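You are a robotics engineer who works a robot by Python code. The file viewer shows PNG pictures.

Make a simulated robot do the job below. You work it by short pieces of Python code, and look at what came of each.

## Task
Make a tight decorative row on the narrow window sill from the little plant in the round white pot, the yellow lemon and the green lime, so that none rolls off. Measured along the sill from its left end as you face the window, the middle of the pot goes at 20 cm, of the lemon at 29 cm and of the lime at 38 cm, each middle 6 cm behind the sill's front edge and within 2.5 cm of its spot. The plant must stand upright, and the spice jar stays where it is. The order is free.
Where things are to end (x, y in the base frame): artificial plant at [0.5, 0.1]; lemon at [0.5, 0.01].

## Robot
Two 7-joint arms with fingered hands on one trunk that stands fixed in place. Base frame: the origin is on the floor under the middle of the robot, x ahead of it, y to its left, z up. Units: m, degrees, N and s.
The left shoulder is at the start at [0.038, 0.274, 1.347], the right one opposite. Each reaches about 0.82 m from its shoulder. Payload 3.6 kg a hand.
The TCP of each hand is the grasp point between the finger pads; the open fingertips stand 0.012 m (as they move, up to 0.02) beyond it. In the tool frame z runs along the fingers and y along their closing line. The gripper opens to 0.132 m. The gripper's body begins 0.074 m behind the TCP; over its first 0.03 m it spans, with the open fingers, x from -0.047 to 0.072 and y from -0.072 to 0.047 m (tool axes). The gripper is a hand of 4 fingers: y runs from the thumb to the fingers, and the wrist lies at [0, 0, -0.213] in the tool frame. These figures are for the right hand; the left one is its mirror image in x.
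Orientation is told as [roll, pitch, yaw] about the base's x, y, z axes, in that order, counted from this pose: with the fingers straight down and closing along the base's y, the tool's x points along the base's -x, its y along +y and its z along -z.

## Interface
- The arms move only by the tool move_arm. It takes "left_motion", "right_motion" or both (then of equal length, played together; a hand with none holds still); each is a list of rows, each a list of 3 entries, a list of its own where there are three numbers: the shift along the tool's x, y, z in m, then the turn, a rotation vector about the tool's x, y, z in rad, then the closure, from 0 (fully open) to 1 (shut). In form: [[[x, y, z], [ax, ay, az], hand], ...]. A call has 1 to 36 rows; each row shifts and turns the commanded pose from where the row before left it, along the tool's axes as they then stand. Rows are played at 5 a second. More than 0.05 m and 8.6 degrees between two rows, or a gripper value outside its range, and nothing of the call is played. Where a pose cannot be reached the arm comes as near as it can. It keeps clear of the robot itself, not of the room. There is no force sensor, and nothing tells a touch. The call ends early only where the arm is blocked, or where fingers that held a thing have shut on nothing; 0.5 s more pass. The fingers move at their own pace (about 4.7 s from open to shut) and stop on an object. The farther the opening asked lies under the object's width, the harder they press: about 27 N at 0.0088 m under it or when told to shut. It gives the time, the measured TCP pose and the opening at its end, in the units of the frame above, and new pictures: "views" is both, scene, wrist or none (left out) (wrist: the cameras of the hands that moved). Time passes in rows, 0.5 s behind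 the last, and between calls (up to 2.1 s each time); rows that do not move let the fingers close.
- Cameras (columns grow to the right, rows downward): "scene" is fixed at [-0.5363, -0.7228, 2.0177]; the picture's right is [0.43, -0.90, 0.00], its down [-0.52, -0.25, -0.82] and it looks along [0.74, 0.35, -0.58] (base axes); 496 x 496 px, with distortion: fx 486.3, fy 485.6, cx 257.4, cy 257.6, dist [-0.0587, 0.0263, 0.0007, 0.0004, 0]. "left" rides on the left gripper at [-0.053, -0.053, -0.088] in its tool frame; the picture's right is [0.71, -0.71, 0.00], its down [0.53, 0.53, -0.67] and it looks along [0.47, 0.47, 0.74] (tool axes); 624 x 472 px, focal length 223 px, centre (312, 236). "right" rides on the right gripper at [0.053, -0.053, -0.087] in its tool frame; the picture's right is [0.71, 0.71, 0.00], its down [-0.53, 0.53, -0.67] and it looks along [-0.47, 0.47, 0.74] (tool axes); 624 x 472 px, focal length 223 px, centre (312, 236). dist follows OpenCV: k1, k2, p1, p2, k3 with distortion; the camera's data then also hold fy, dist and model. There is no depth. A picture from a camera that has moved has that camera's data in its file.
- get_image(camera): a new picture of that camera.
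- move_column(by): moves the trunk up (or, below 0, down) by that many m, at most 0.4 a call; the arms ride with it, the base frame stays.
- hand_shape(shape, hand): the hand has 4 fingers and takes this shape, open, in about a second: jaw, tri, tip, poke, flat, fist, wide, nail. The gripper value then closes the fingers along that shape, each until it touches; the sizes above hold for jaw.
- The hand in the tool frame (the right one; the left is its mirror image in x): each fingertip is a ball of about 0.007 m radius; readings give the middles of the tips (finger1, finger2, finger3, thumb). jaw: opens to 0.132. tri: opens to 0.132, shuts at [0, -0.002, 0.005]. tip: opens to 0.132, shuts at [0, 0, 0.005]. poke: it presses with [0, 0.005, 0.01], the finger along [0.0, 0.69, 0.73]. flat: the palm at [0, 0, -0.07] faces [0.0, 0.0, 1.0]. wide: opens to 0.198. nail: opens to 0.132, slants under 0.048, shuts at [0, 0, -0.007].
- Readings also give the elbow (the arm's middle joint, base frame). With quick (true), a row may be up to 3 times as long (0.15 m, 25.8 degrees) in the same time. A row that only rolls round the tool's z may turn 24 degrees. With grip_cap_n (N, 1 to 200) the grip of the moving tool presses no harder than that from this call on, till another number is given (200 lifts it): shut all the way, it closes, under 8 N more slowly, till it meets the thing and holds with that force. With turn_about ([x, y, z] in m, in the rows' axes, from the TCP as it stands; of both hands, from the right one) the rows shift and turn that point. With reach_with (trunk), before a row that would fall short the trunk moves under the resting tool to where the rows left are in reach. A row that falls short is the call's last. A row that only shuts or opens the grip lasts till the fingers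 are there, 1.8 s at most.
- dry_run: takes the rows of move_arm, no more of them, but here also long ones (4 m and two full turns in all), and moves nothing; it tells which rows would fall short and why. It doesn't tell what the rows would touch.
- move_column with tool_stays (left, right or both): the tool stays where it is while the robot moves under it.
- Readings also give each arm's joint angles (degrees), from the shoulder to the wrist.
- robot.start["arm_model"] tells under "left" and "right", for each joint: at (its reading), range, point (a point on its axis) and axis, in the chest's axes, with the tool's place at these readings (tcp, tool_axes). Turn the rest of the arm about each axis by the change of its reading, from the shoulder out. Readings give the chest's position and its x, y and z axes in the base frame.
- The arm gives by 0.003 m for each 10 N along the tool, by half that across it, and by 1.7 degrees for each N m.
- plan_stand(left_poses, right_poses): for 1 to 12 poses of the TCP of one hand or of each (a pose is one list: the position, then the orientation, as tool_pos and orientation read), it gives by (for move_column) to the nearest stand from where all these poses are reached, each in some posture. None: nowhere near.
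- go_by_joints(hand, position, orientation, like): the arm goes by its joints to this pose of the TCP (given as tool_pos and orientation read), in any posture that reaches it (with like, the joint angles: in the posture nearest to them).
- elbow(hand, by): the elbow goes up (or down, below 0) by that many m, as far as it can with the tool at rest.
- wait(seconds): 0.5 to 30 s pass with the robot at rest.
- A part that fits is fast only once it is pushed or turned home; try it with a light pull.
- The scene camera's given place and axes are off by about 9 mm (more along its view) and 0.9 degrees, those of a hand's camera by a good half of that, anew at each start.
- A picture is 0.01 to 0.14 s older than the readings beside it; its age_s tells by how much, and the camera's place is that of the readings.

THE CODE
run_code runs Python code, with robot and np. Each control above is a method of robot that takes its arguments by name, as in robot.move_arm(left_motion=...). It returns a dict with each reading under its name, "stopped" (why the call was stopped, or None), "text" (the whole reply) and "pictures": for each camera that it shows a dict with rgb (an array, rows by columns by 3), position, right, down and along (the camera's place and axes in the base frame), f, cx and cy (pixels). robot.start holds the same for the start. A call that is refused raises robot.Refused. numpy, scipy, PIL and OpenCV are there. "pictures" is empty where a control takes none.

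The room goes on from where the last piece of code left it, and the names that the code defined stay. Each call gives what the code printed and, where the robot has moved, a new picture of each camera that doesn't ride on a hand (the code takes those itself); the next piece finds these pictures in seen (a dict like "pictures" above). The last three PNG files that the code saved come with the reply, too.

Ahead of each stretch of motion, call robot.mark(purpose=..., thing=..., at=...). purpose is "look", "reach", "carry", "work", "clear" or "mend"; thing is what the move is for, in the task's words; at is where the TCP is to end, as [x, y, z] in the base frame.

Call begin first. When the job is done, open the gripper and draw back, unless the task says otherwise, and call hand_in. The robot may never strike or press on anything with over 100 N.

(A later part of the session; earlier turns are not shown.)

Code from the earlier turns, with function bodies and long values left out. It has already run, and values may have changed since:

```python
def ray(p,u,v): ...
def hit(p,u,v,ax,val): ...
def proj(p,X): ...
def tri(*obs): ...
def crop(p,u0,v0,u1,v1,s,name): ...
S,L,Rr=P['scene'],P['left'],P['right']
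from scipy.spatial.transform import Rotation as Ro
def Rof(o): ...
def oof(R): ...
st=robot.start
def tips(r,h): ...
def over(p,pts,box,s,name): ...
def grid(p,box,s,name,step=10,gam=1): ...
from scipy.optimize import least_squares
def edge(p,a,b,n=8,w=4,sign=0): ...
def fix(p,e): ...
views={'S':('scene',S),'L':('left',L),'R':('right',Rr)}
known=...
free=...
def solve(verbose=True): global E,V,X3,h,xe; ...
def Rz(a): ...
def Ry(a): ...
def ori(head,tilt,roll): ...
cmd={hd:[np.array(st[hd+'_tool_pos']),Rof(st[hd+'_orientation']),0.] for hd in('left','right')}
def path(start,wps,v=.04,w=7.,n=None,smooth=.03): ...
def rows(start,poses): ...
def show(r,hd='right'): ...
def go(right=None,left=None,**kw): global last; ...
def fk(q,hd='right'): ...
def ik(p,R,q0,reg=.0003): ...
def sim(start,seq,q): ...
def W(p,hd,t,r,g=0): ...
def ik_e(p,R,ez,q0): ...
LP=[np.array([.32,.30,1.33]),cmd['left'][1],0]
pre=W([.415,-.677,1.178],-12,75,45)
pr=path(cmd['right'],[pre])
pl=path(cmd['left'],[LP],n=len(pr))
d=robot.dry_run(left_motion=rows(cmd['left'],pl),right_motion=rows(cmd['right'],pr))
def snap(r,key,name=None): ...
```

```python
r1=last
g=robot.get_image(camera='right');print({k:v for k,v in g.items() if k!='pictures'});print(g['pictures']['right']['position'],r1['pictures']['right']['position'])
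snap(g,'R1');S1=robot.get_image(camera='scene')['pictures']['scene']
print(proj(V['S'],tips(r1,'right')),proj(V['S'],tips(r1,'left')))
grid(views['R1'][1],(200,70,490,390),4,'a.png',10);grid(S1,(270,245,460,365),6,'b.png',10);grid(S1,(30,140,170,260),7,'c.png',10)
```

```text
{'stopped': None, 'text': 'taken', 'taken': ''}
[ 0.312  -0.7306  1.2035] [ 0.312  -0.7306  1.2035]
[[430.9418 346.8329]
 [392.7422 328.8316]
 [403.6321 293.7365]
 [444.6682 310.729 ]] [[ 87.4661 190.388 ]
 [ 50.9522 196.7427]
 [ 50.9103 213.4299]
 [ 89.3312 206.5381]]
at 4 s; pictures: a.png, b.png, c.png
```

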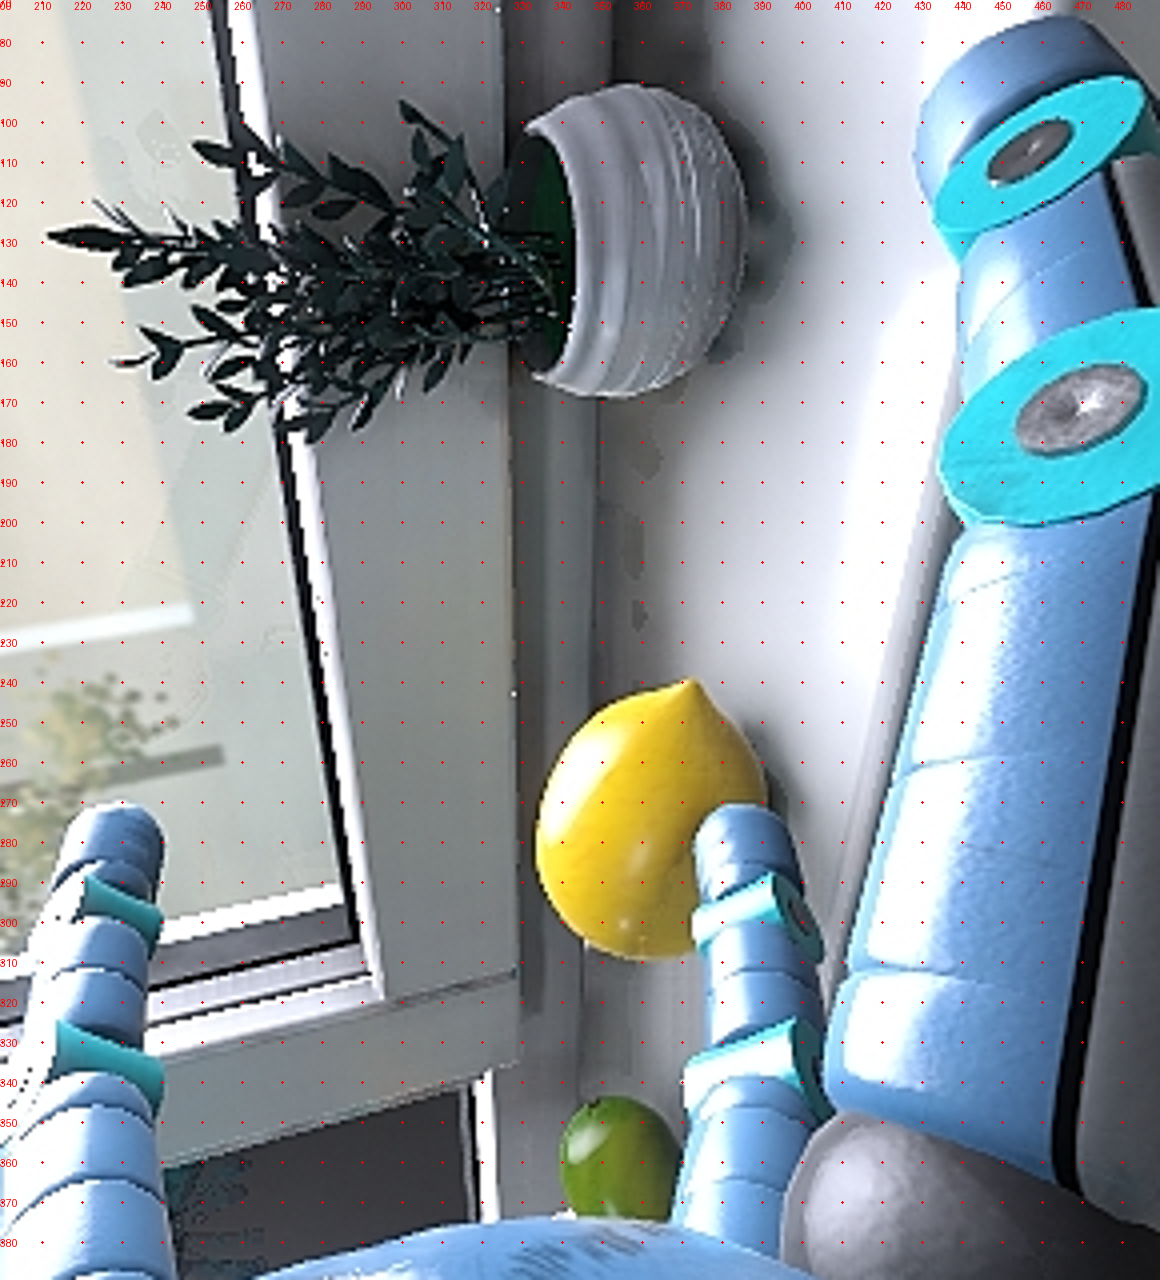

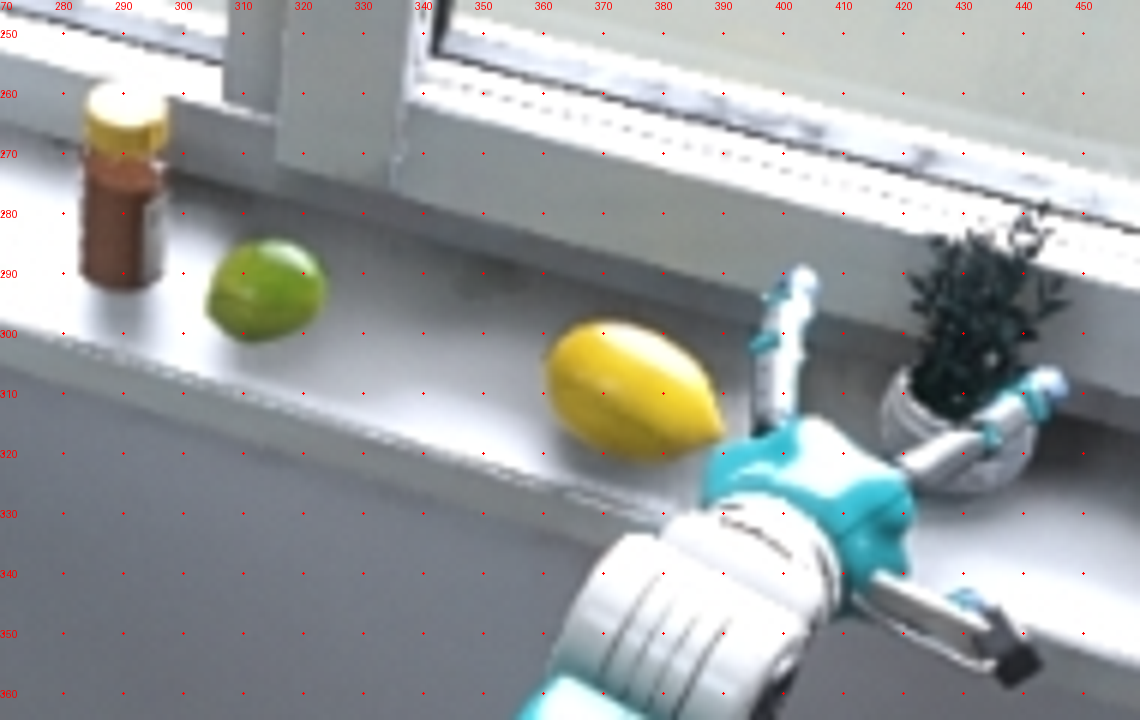

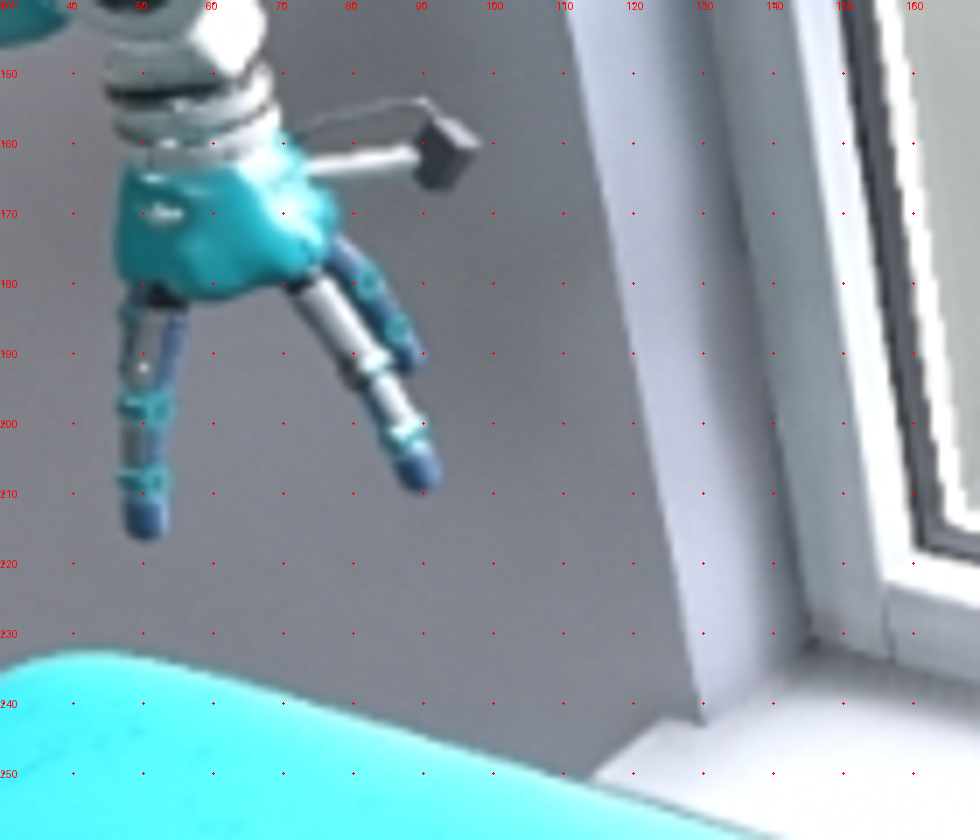

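```python
t1,t2=tips(r1,'right'),tips(r1,'left')
known+=[('S',t1[2],(403.2,291.3),.7),('S',t1[3],(444.6,308.2),.7),('S',t2[0],(87.8,190.5),.7),('S',t2[2],(50.3,214),.7),('S',t2[3],(89.5,207.3),.7)]
free['ltip']=[('S',390.3,317,.8),('R1',372,239.3,1)]
free['lstem']=[('S',360.5,304.3,2.5),('R',65,88,1)]
free['sj']=[('S',335,276.3,1),('R1',328,312,1)]
free['sc']=[('S',315.7,271.7,1),('R1',329,334.5,1),('R',168,209,2)]
free['si']=[('S',337,261,1),('R1',295.5,319,1)]
free['gk']=[('S',342,253.3,1),('R1',288.5,304,1)]
free['jar']=[('S',290.5,261.7,.8),('R',204.7,226.7,1)]
free['lime'].append(('R1',354,361,2))
R1=views['R1'][1]
eb={'R1':edge(R1,(353.5,20),(352,80),3,3).tolist()+edge(R1,(349,175),(347.5,235),3,3).tolist(),'R':edge(Rr,(5,99),(80,144),4,3).tolist()+edge(Rr,(170,199),(190,210),2,3).tolist(),'L':edge(L,(166,6),(135,88),5,3).tolist()}
print(eb)
solve()
# back line of the sill in the x-z plane
A=[];b=[]
for k,e in eb.items():
    print(k,[round(hit(V[k],*uv,2,h)[0],4) for uv in e])
    for uv in e:
        o,d=ray(V[k],*uv);n=np.array([d[2],-d[0]]);n/=np.linalg.norm(n);A.append(n);b.append(n@o[[0,2]])
print('back line',np.linalg.lstsq(np.array(A),np.array(b),rcond=None)[0])
print('front',[hit(V['R1'],*uv,0,.443) for uv in [(474,5),(461,65),(432,190)]])
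```

```text
{'R1': [[353.3000624707184, 19.99500156176796], [353.1498750585632, 50.00999687646408], [352.29990629392245, 80.00749765734805], [348.3002186475143, 174.98250546618786], [347.5502186475143, 204.98250546618786], [346.60028111823266, 234.97750702795582]], 'R': [[4.8456512733717405, 99.25724787771377], [29.79420169782899, 114.34299717028502], [54.84565127337174, 129.25724787771375], [79.74275212228623, 144.42874646285628], [169.95180812502278, 199.08762159086766], [189.7108487501367, 210.525729545206]], 'L': [[166.6547717845061, 6.2475356746303525], [158.71769413179007, 26.676811196164536], [150.68707765271603, 47.07072447846581], [142.656461173642, 67.46463776076709], [134.53230586820993, 87.82318880383546]]}
{'scene': array([-0.0019,  0.0125,  0.0245, -0.0117, -0.0166,  0.0054]), 'left': array([-0.0005, -0.0014, -0.0025, -0.0065, -0.0015, -0.0033]), 'right': array([-0.0003,  0.0009,  0.0098, -0.0038,  0.013 ,  0.0003])}
[ 0.4392  1.0818 -0.0029  0.0672  0.0066 -0.0121]
{'btn': array([ 0.1768, -0.0442,  0.2572]), 'a1': array([0.182 , 0.1117, 0.2625]), 'a2': array([ 0.1272, -0.1532,  0.2584]), 'lime': array([ 0.4953, -0.3839,  1.1005]), 'wc': array([0.5775, 0.2671, 1.0866]), 'fc': array([0.5808, 0.2192, 1.1312]), 'ltip': array([ 0.4898, -0.6058,  1.099 ]), 'lstem': array([ 0.4904, -0.52  ,  1.1083]), 'sj': array([ 0.5675, -0.4217,  1.1219]), 'sc': array([ 0.5682, -0.3606,  1.1204]), 'si': array([ 0.5686, -0.4234,  1.1775]), 'gk': array([ 0.6013, -0.4264,  1.1833]), 'jar': array([ 0.5   , -0.307 ,  1.1822])}
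sd
[0.0068 0.0075 0.003  0.0058 0.0049 0.0022 0.0008 0.0009 0.001  0.0051
 0.006  0.0044 0.0006 0.0009 0.0009 0.0038 0.0045 0.0035 0.0012 0.0022
 0.0038 0.0007 0.0004 0.001 ]
[('ps', array([-0.2,  1.4,  1.2, -0.7, -1. ,  0.3])), ('pr', array([-0.1,  0.2,  0.8, -0.4,  1.4,  0. ])), ('S', array([0.1, 2.3])), ('S', array([-0.4,  2.1])), ('limeR1', array([1.5, 0.4]))]
R1 [np.float64(0.5925), np.float64(0.5905), np.float64(0.5901), np.float64(0.5927), np.float64(0.5919), np.float64(0.5919)]
R [np.float64(0.5831), np.float64(0.5833), np.float64(0.5832), np.float64(0.5837), np.float64(0.5852), np.float64(0.5845)]
L [np.float64(0.581), np.float64(0.5809), np.float64(0.5809), np.float64(0.5809), np.float64(0.5809)]
back line [0.5787 1.0874]
front [array([ 0.443 , -0.7627,  1.0849]), array([ 0.443 , -0.7395,  1.0844]), array([ 0.443 , -0.6699,  1.0846])]
at 4 s; pictures: none, as the robot has not moved
```

```python
def ell_res(c,Rm,ax,obs):
    r=[]
    for k,pts in obs:
        for uv in pts:
            o,d=ray(V[k],*uv);o2=Rm.T@(o-c)/ax;d2=Rm.T@d/ax;d2/=np.linalg.norm(d2);m=o2-(o2@d2)*d2;nm=np.linalg.norm(m)
            r.append((nm-1)/np.linalg.norm(m/nm/ax)/(.002 if k=='S' else .001))
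    return np.array(r)
def fit_fruit(obs,x0):
    s=least_squares(lambda x:np.r_[ell_res(x[:3],Rz(x[5]*100)@Ry(x[6]*100),np.array([x[3],x[4],x[4]]),obs),x[6]/.1],x0,loss='soft_l1',x_scale=.01)
    print(s.x,'bottom',s.x[2]-s.x[4],'rms',s.fun.std());return s.x
lem=[('S',[(360.4,306),(362,301.5),(366,299),(371,298),(377,299),(383,302.5),(387.5,307.5),(384,320),(377,321.5),(370,320),(363.5,315),(361,310.5)]),
('R',[(2,16.5),(20,22),(40,34),(58,50),(70,67),(72.5,78),(60,94),(50,94.5),(30,89),(10,77)]),
('R1',[(360,243),(350,247.5),(340,258),(335,270),(333.5,281),(336,293),(343,303),(352,308),(362,309.5),(382,251),(388,261),(390.5,268)])]
lemx=fit_fruit(lem,[.49,-.56,1.11,.044,.028,.85,0])
lim_=[('S',[(303.8,295),(305,290),(308,286),(314,284.3),(320,286),(323.5,291),(323,296),(319,299.7),(312,301.5),(307,300)]),
('R',[(167,148.3),(176,146.5),(186,148),(194,153),(199,170),(192,177),(182,179.5),(172,177.5),(165,173)]),
('R1',[(351,343.3),(345,346),(341,351),(339.3,359),(340.5,367),(343,372),(359,345),(365,351),(368.5,357)])]
limx=fit_fruit(lim_,[.49,-.384,1.105,.028,.021,1.5,0])
pot=[('S',[(416.3,314),(417,319),(420,323.5),(425,326),(435,326),(440,322),(442.5,315),(417.5,310)]),
('R1',[(340,94.5),(348,91.3),(356,90.3),(365,91.5),(374,96.5),(381,105),(385,116),(386.3,128),(385,140),(381,151),(375,160),(367,165.5),(358,168.3),(350,168.7),(342,167.3)])]
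s=least_squares(lambda x:ell_res(x[:3],np.eye(3),np.array([x[3],x[3],x[4]]),pot),[.526,-.7,1.11,.034,.03],x_scale=.01);potx=s.x;print('pot',potx,s.fun.std())
for uv in[(332,132),(211,128),(228,160),(248,106),(246,172),(300,95),(277,180),(305,167),(320,155),(320,115)]:
    o,d=ray(V['R1'],*uv);a=potx[:3]-o;a[2]=0;print(uv,o+d*(a@a)/(a@d))
print('handle',tri((V['S'],331,154),(V['R1'],29,437)))
```

```text
[ 0.4878 -0.5591  1.1073  0.0401  0.0308  0.8865  0.0141] bottom 1.076462007630579 rms 1.1335642399255446
[ 0.4904 -0.384   1.1042  0.0312  0.0232  1.3398  0.0616] bottom 1.080959367209681 rms 0.9560449626809123
pot [ 0.5342 -0.7005  1.104   0.0338  0.0291] 0.5089719001230393
(332, 132) [ 0.5344 -0.7026  1.1252]
(211, 128) [ 0.5356 -0.7131  1.229 ]
(228, 160) [ 0.5327 -0.6876  1.2215]
(248, 106) [ 0.5372 -0.727   1.1968]
(246, 172) [ 0.5314 -0.6761  1.2085]
(300, 95) [ 0.5379 -0.7329  1.1525]
(277, 180) [ 0.5302 -0.6657  1.1819]
(305, 167) [ 0.5312 -0.6745  1.1538]
(320, 155) [ 0.5323 -0.6837  1.1382]
(320, 115) [ 0.5361 -0.717   1.1359]
handle (array([ 0.5186, -0.3969,  1.5179]), [np.float64(0.0015032173808818359), np.float64(0.0015032173808821776)])
at 4 s; pictures: none, as the robot has not moved
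```

```python
cmd['right'][0]=cmd['right'][0]+[-.002,.001,.0016]
for T_,H in((83,70),(83,75),(81,70)):
    roll=45
    seq=[W([.533,-.70,1.148],-7,T_,roll),W([.50,-.67,1.24],5,T_,roll),W([.45,-.45,1.27],30,T_,roll),W([.45,-.25,1.27],50,T_,roll),W([.48,0,1.22],H-3,T_,roll),W([.5,.1,1.147],H,T_,roll),W([.46,.0,1.18],H,T_,roll),W([.42,-.2,1.27],45,45,15),W([.46,-.55,1.22],0,15,-45)]
    sim(cmd['right'],seq,np.array(last['right_joint angles']))
    print(robot.dry_run(right_motion=rows(cmd['right'],seq))['text'])
```

```text
[ 0.533 -0.7    1.148] [  6.  50.  25.  74. -93.  28.   1.] 0.0 elbow [ 0.08 -0.53  1.13]
[ 0.5  -0.67  1.24] [  2.  58.  32.  83. -83.  42.   3.] 0.0 elbow [ 0.05 -0.56  1.17]
[ 0.45 -0.45  1.27] [ -7.  56.  31. 116. -79.  46.  15.] 0.0 elbow [ 0.01 -0.55  1.15]
[ 0.45 -0.25  1.27] [ 11.  55.   5. 128. -90.  42.  28.] 0.0 elbow [ 0.1  -0.54  1.15]
[0.48 0.   1.22] [  36.   27.  -29.  112. -113.   41.   30.] 0.0 elbow [ 0.23 -0.39  1.11]
[0.5   0.1   1.147] [  40.   14.  -39.   92. -110.   31.   15.] 0.0 elbow [ 0.25 -0.31  1.1 ]
[0.46 0.   1.18] [  31.   29.  -32.  112. -106.   37.   21.] 0.0 elbow [ 0.21 -0.4   1.09]
[ 0.42 -0.2   1.27] [  44.   52.   -7.  132. -103.   94.   97.] 0.0 elbow [ 0.24 -0.5   1.22]
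[ 0.46 -0.55  1.22] [  35.   69.    4.   89. -112.  112.  142.] 0.0 elbow [ 0.17 -0.56  1.26]
every row is in reach
right fingertips at the last pose, as now bent (base frame): [[0.412, -0.499, 1.202], [0.51, -0.499, 1.228], [0.51, -0.601, 1.228], [0.411, -0.602, 1.202]]
[ 0.533 -0.7    1.148] [  6.  50.  25.  74. -93.  28.   1.] 0.0 elbow [ 0.08 -0.53  1.13]
[ 0.5  -0.67  1.24] [  2.  58.  32.  83. -83.  42.   3.] 0.0 elbow [ 0.05 -0.56  1.17]
[ 0.45 -0.45  1.27] [ -7.  56.  31. 116. -79.  46.  15.] 0.0 elbow [ 0.01 -0.55  1.15]
[ 0.45 -0.25  1.27] [ 11.  55.   5. 128. -90.  42.  28.] 0.0 elbow [ 0.1  -0.54  1.15]
[0.48 0.   1.22] [  38.   28.  -29.  109. -101.   42.   20.] 0.0 elbow [ 0.24 -0.39  1.12]
[0.5   0.1   1.147] [ 41.  13. -37.  88. -98.  36.   3.] 0.0 elbow [ 0.25 -0.31  1.1 ]
[0.46 0.   1.18] [ 32.  28. -30. 108. -96.  41.  10.] 0.0 elbow [ 0.22 -0.4   1.1 ]
[ 0.42 -0.2   1.27] [  45.   53.   -8.  132. -103.   92.   97.] 0.0 elbow [ 0.23 -0.5   1.22]
[ 0.46 -0.55  1.22] [  35.   71.    2.   89. -110.  110.  143.] 0.0 elbow [ 0.16 -0.56  1.27]
every row is in reach
right fingertips at the last pose, as now bent (base frame): [[0.412, -0.499, 1.202], [0.51, -0.499, 1.228], [0.51, -0.601, 1.228], [0.411, -0.602, 1.201]]
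[ 0.533 -0.7    1.148] [  6.  52.  23.  75. -95.  28.   5.] 0.0 elbow [ 0.08 -0.53  1.14]
[ 0.5  -0.67  1.24] [  1.  60.  32.  83. -84.  43.   5.] 0.0 elbow [ 0.05 -0.56  1.17]
[ 0.45 -0.45  1.27] [ -7.  58.  31. 116. -80.  47.  17.] 0.0 elbow [ 0.02 -0.56  1.16]
[ 0.45 -0.25  1.27] [ 12.  56.   5. 128. -91.  43.  30.] 0.0 elbow [ 0.1  -0.54  1.16]
[0.48 0.   1.22] [  37.   28.  -29.  113. -114.   42.   32.] 0.0 elbow [ 0.24 -0.39  1.11]
[0.5   0.1   1.147] [  41.   15.  -40.   92. -112.   33.   19.] 0.0 elbow [ 0.25 -0.32  1.1 ]
[0.46 0.   1.18] [  33.   30.  -33.  113. -108.   39.   24.] 0.0 elbow [ 0.22 -0.4   1.1 ]
[ 0.42 -0.2   1.27] [  44.   53.   -8.  132. -103.   92.   97.] 0.0 elbow [ 0.23 -0.5   1.22]
[ 0.46 -0.55  1.22] [  35.   70.    3.   89. -111.  111.  143.] 0.0 elbow [ 0.17 -0.56  1.26]
every row is in reach
right fingertips at the last pose, as now bent (base frame): [[0.412, -0.499, 1.202], [0.51, -0.499, 1.228], [0.51, -0.601, 1.228], [0.411, -0.601, 1.201]]
at 4 s; pictures: scene
```

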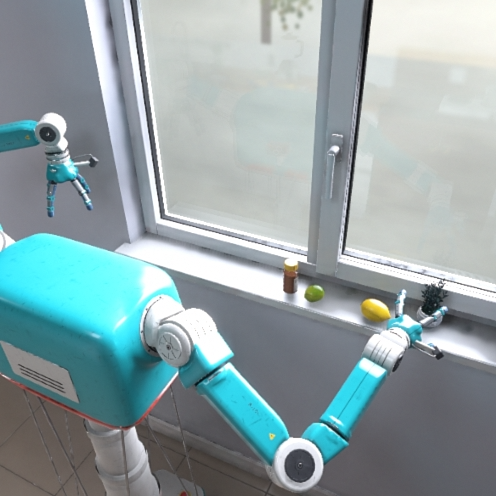

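```python
r=go(path(cmd['right'],[W([.503,-.6962,1.154],-8,82,45)],v=.025),views='wrist');snap(r,'R2');print(tips(r,'right'))
```

```text
stopped None t 5.5
tool_pos [0.5017, -0.6964, 1.1531]
orientation [-78.7, -44.5, 74.0]
finger_gap 0.1321
fingertips [[0.0717, 0.0001, 0.0046], [0.0001, 0.0715, 0.0052], [-0.0719, 0.0003, 0.0057], [0.0001, -0.0734, 0.0053]]
joint angles [-2.6, 54.0, 23.9, 82.3, -94.8, 23.9, 11.0]
elbow [0.0351, -0.5412, 1.1449]
cmd [ 0.503  -0.6962  1.154 ] [-78.7587 -44.4451  74.0769] rot err [ 0.0643  0.0252 -0.0357] chest [0.0013, -0.0007, 1.3163]
[[ 0.4921 -0.7461  1.1021]
 [ 0.5069 -0.6461  1.1023]
 [ 0.5214 -0.6477  1.2025]
 [ 0.5068 -0.7497  1.2036]]
at 5 s; pictures: scene, a.png
```

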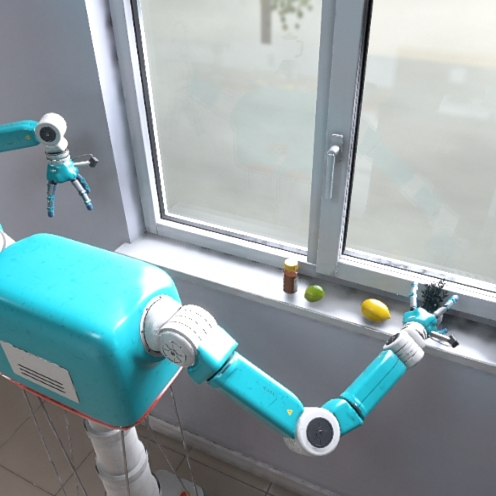

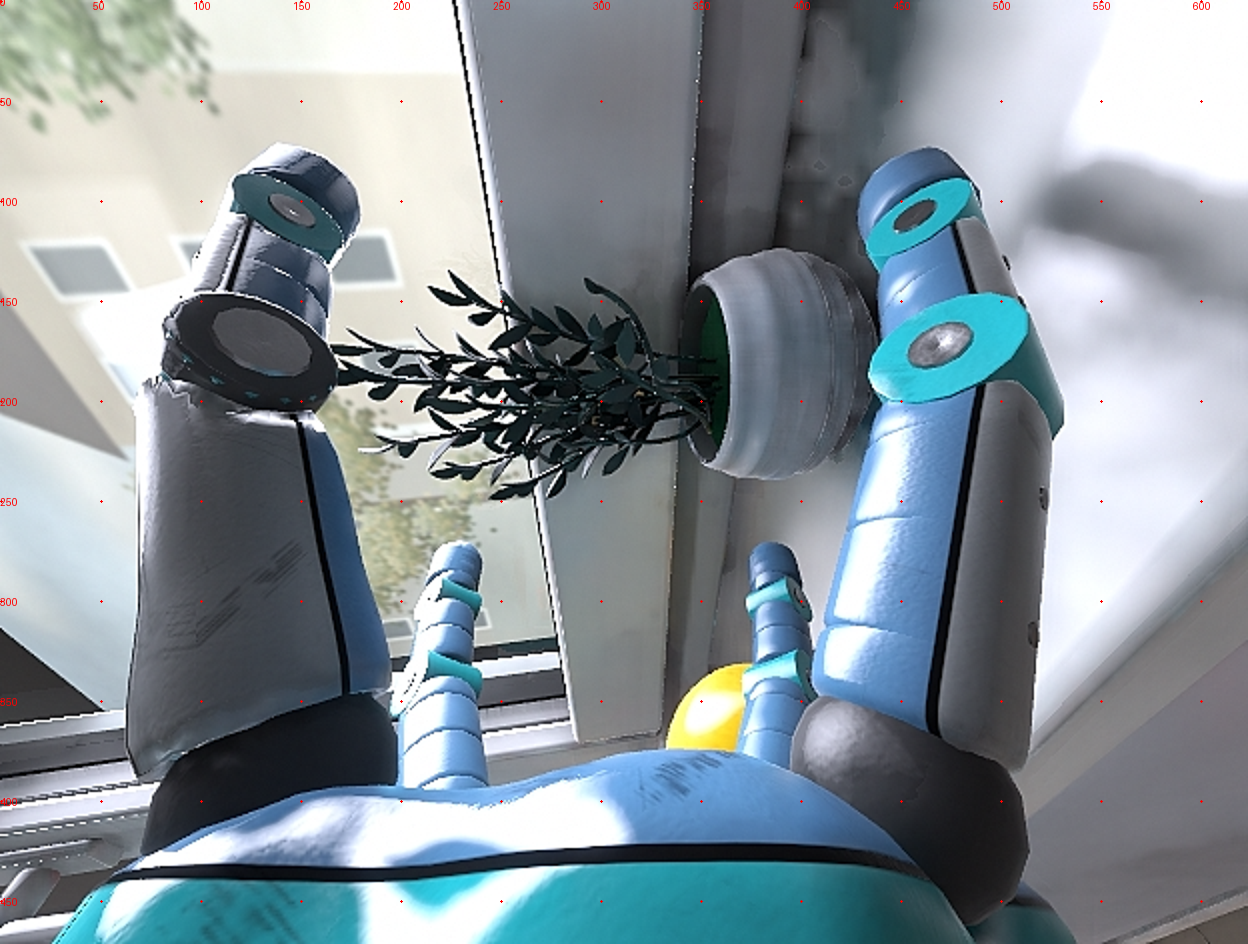

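```python
pot2=pot+[('R2',[(360,132),(375,126),(390,123.5),(405,125.5),(420,134),(431,150),(428,212),(418,226),(403,235.5),(385,239),(367,238),(355,234)])]
for ob in(pot2,pot2[1:]):
    s=least_squares(lambda x:ell_res(x[:3],np.eye(3),np.array([x[3],x[3],x[4]]),ob),potx,x_scale=.01);print('pot',s.x,s.fun.std())
print(tri((V['R1'],248,106),(V['R2'],213.5,142.5)),tri((V['R1'],227,160),(V['R2'],179,224.5)),tri((V['R1'],299.5,95),(V['R2'],291,138)))
print(tri((V['R1'],295.5,319),(V['R2'],289,370),(V['S'],337,261)))
print([hit(V['R2'],*uv,0,.58) for uv in[(403,10),(391,100),(366,245),(355,325)]])
grid(views['R2'][1],(300,80,480,280),5,'a.png',10,gam=.7)
```

```text
pot [ 0.5419 -0.6998  1.1018  0.0349  0.0319] 0.6528154334010733
pot [ 0.5424 -0.6997  1.1017  0.035   0.0318] 0.5378380072477335
(array([ 0.5457, -0.728 ,  1.1972]), [np.float64(0.0011140151623043487), np.float64(0.0011140151623040139)]) (array([ 0.5311, -0.6888,  1.2228]), [np.float64(0.0010296434208671031), np.float64(0.0010296434208670769)]) (array([ 0.5225, -0.733 ,  1.1573]), [np.float64(0.0010950645640582714), np.float64(0.0010950645640583514)])
(array([ 0.5691, -0.4232,  1.1775]), [np.float64(0.000360146252642826), np.float64(0.0015272837969240055), np.float64(0.00182025258530705)])
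[array([ 0.58  , -0.7876,  1.0874]), array([ 0.58  , -0.7442,  1.0861]), array([ 0.58  , -0.623 ,  1.0882]), array([ 0.58  , -0.4926,  1.0865])]
at 5 s; pictures: a.png
```

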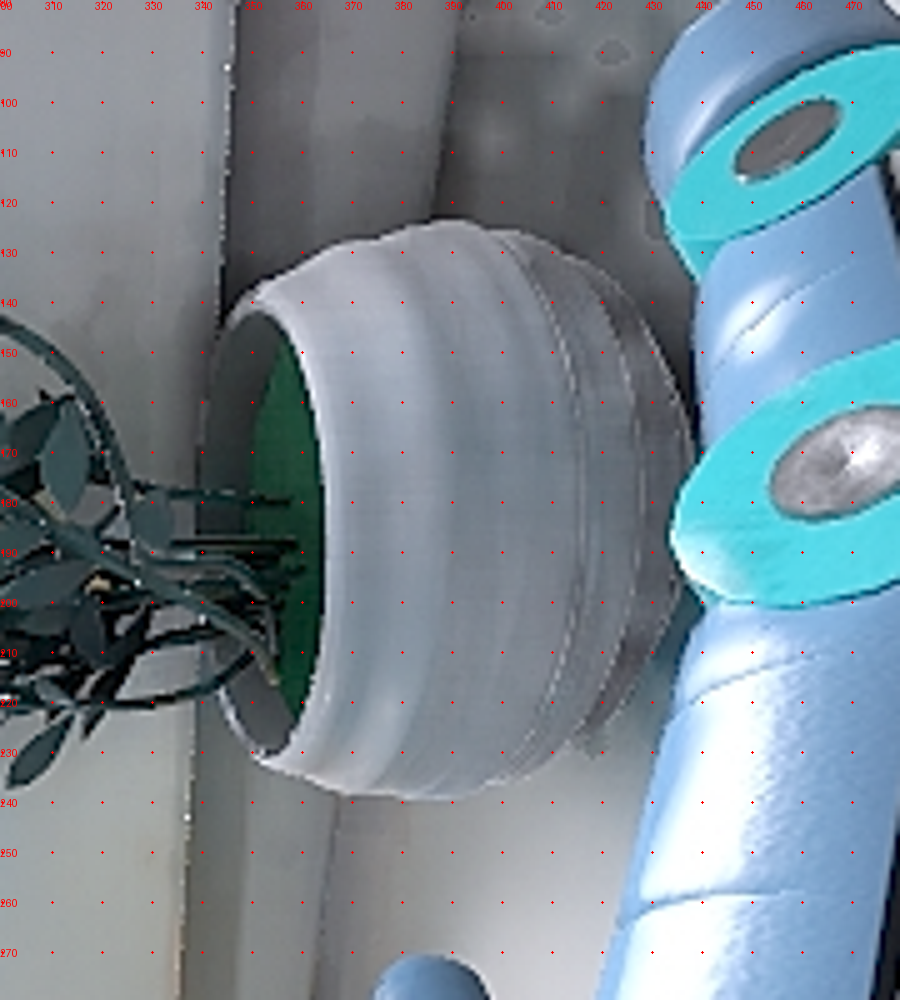

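```python
G=W([.5375,-.6995,1.147],-5,86,45,0.03)
ps=path(cmd['right'],[G],v=.015)
ps+=[[G[0],G[1],g_] for g_ in(.1,.17,.24,.31,.36)]
r=go(ps,views='wrist',grip_cap_n=12);snap(r,'R3');print(tips(r,'right'))
```

```text
stopped None t 9.3
tool_pos [0.538, -0.6997, 1.1474]
orientation [-84.7, -45.1, 80.9]
finger_gap 0.0792
fingertips [[0.0466, 0.0003, 0.005], [0.0004, 0.0443, 0.0054], [-0.0429, -0.0001, 0.0051], [0.0007, -0.0476, 0.0049]]
joint angles [7.9, 48.7, 25.5, 70.8, -82.2, 28.5, -11.8]
elbow [0.0856, -0.5226, 1.1268]
cmd [ 0.5375 -0.6995  1.147 ] [-84.3523 -44.8606  81.0097] rot err [ 0.1978 -0.2805 -0.3555] chest [0.0014, -0.0005, 1.3163]
[[ 0.5378 -0.7324  1.1139]
 [ 0.5442 -0.669   1.1156]
 [ 0.5479 -0.6703  1.1775]
 [ 0.5418 -0.7345  1.18  ]]
at 9 s; pictures: scene, a.png
```

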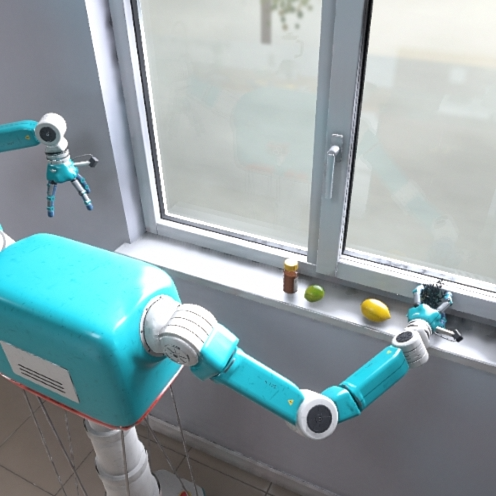

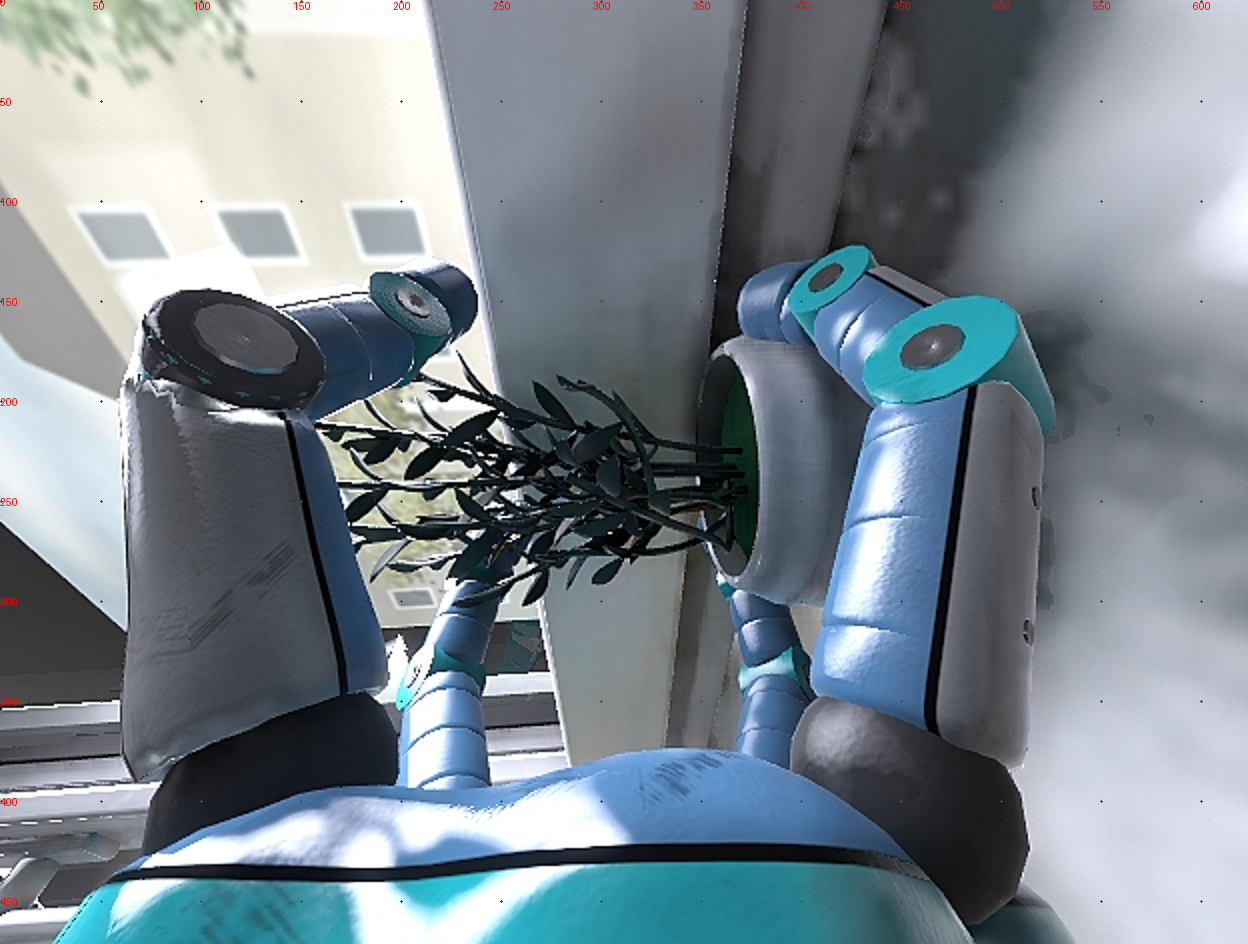

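```python
g=robot.get_image(camera='right');snap(g,'R3')
def circ(c,r,n=40,Rm=np.eye(3)):
    a=np.linspace(0,2*np.pi,n,endpoint=False);return np.array(c)+np.c_[r*np.cos(a),r*np.sin(a),0*a]@Rm.T
def fitcirc(obs,x0,fixr=None,tilt=False):
    def f(x):
        r=[]
        Rm=Ro.from_rotvec([x[4],x[5],0]).as_matrix()
        for k,pts in obs:
            uv=proj(V[k],circ(x[:3],fixr or x[3],1500,Rm))
            for q in pts:
                i=np.argmin(np.linalg.norm(uv-q,axis=1));t=uv[(i+1)%1500]-uv[i-1];t/=np.linalg.norm(t);e=q-uv[i];r.append(t[0]*e[1]-t[1]*e[0])
        return np.r_[r,x[4:]*(.1 if tilt else 1e4)]
    s=least_squares(f,list(x0)+[0,0],x_scale=.01,diff_step=None);print(s.x,s.fun.std());return s.x
rim=[('R2',[(353,139.5),(360,150),(363.5,165),(364.5,185),(363.5,208),(360,226),(353,232),(345,224),(340,202),(339,182),(340,162),(344,146)]),('R1',[(332,101),(339,108),(342.5,120),(343.5,135),(342,152),(338,162),(333,163)])]
rimx=fitcirc(rim,[.54,-.7,1.124,.027])
over(V['R3'],np.vstack([circ(rimx[:3],rimx[3]),circ([.5419,-.6998,1.102],.035),tips(last,'right')]),(280,100,500,340),5,'a.png')
grid(views['R3'][1],(280,100,500,340),5,'b.png',10,gam=.7)
Sx=robot.get_image(camera='scene')['pictures']['scene'];grid(Sx,(395,270,470,350),12,'c.png',10)
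```

```text
[ 0.5407 -0.7002  1.1228  0.0275 -0.      0.    ] 0.4832933218235737
at 9 s; pictures: a.png, b.png, c.png
```

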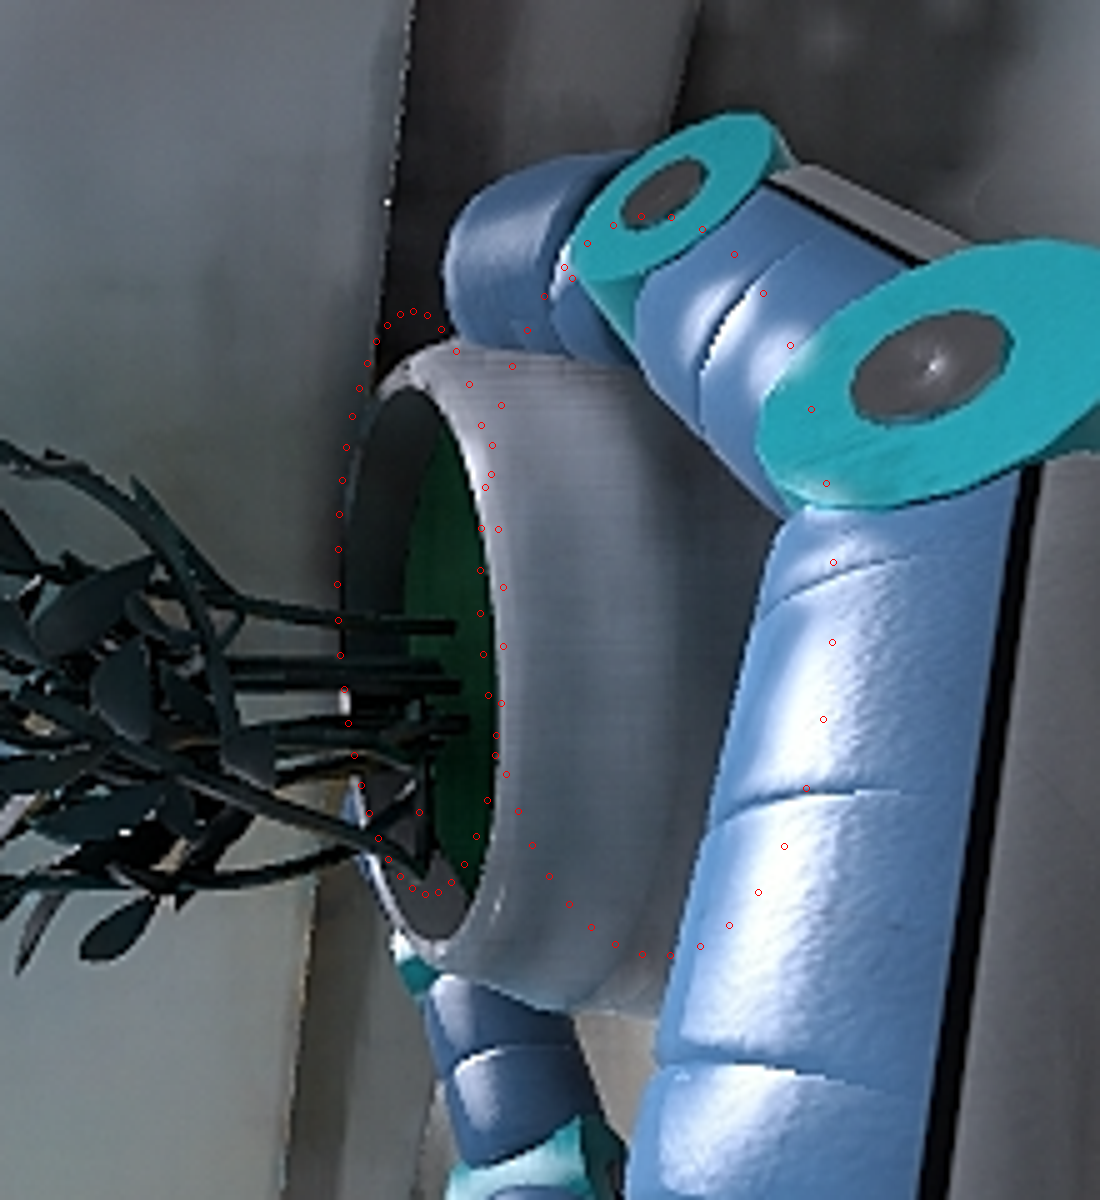

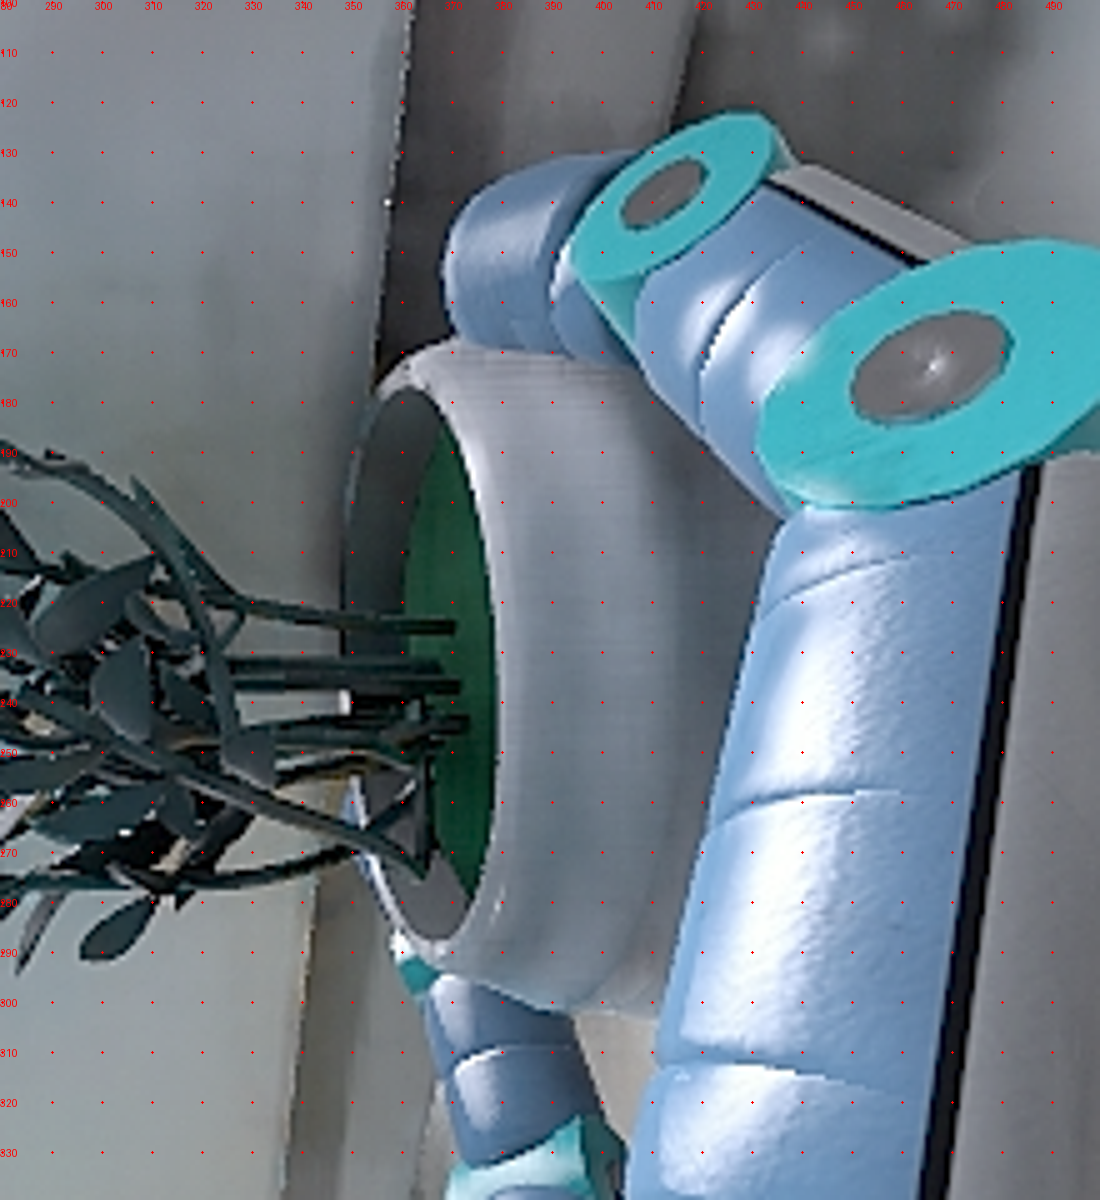

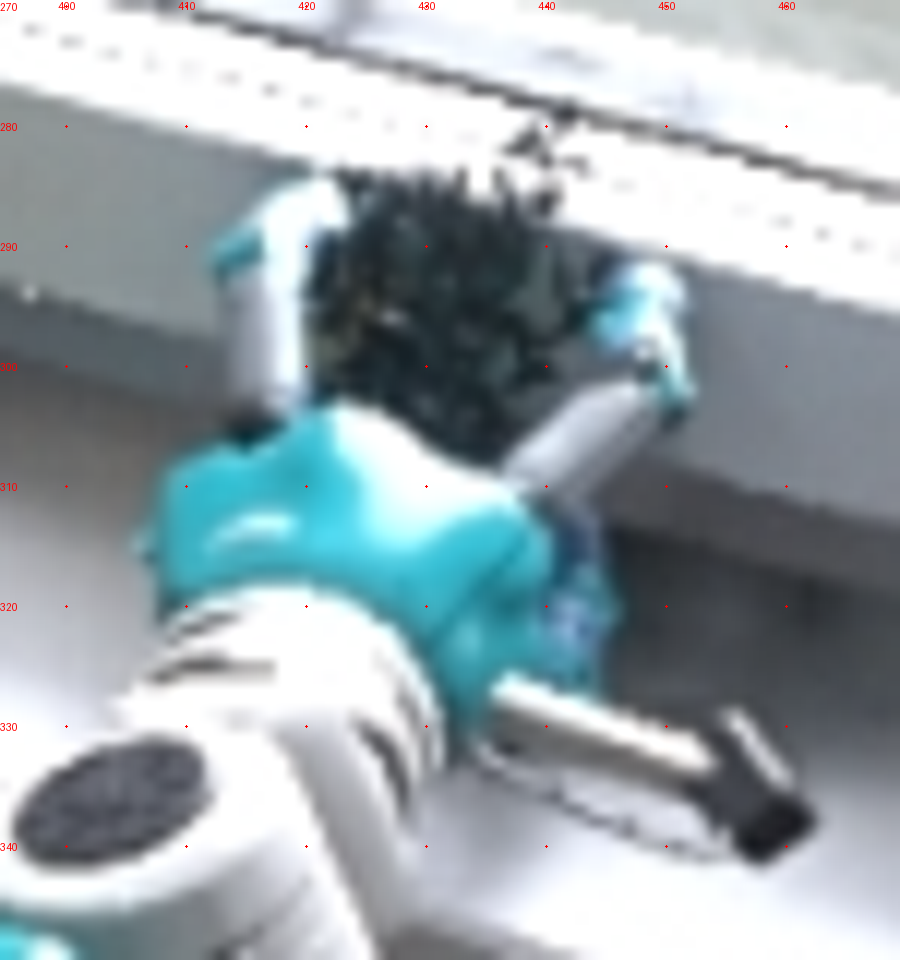

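```python
rim3=[(362,175),(369,181),(375,197),(378.5,220),(379.5,245),(378.5,268),(374,285),(367,289.5),(359,282),(353,268),(349,243),(348,215),(350,193),(355,179)]
x3=fitcirc([('R3',rim3)],rimx[:4],fixr=rimx[3]);x3t=fitcirc([('R3',rim3)],rimx[:4],fixr=rimx[3],tilt=True)
print(last['text'])
```

```text
[ 0.5386 -0.6948  1.1224 -1.4022 -0.     -0.    ] 0.5499909845254413
[ 0.5381 -0.6952  1.1226 90.0977 -0.0155 -0.0003] 0.3414047913987683
t: 9.3
left_tool_pos: [0.3199, 0.3005, 1.3316]
left_orientation: [0.0, 0.1, 0.0]
left_finger_gap: 0.132
left_shape: jaw
left_fingertips: [[-0.0728, -0.0002, 0.0051], [0.0006, 0.0734, 0.0058], [0.0726, 0.0005, 0.0049], [0.0, -0.0729, 0.0042]]
left_joint angles: [120.2, 88.3, -86.9, 121.0, -54.2, 97.0, -32.4]
left_elbow: [0.1477, 0.525, 1.4932]
right_tool_pos: [0.538, -0.6997, 1.1474]
right_orientation: [-84.7, -45.1, 80.9]
right_finger_gap: 0.0792
right_shape: jaw
right_fingertips: [[0.0466, 0.0003, 0.005], [0.0004, 0.0443, 0.0054], [-0.0429, -0.0001, 0.0051], [0.0007, -0.0476, 0.0049]]
right_joint angles: [7.9, 48.7, 25.5, 70.8, -82.2, 28.5, -11.8]
right_elbow: [0.0856, -0.5226, 1.1268]
right joints allow a turn about the tool's z of: [280.0, -160.0]
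trunk travel left (down, up): [-0.593, 0.082]
chest position: [0.0014, -0.0005, 1.3163]
chest axes: [[1.0, 0.0, -0.0022], [0.0, 1.0, -0.0002], [0.0022, 0.0002, 1.0]]
at 9 s; pictures: none, as the robot has not moved
```

```python
p0=cmd['right'][0].copy();Rg=cmd['right'][1]
r=go([[p0+[-.001,0,-.002],Rg,.38],[p0+[-.002,0,-.004],Rg,.42],[p0+[-.002,0,-.004],Rg,.47]],views='wrist');snap(r,'R4');print(tips(r,'right'))
grid(views['R4'][1],(280,100,500,340),5,'b.png',10,gam=.6)
```

```text
stopped None t 10.6
tool_pos [0.535, -0.6988, 1.148]
orientation [-85.0, -45.3, 81.1]
finger_gap 0.0726
fingertips [[0.0453, 0.0008, 0.0057], [0.0003, 0.0433, 0.0053], [-0.0409, -0.0003, 0.0032], [-0.0003, -0.0427, 0.0056]]
joint angles [7.6, 48.4, 25.9, 71.1, -81.9, 28.4, -12.1]
elbow [0.0797, -0.5196, 1.1269]
cmd [ 0.5355 -0.6995  1.143 ] [-84.3523 -44.8606  81.0097] rot err [ 0.3629 -0.5201 -0.3683] chest [0.0004, 0.001, 1.3156]
[[ 0.5358 -0.7302  1.1149]
 [ 0.5412 -0.6686  1.1171]
 [ 0.5426 -0.6709  1.1771]
 [ 0.5396 -0.7296  1.1778]]
at 11 s; pictures: scene, a.png, b.png
```

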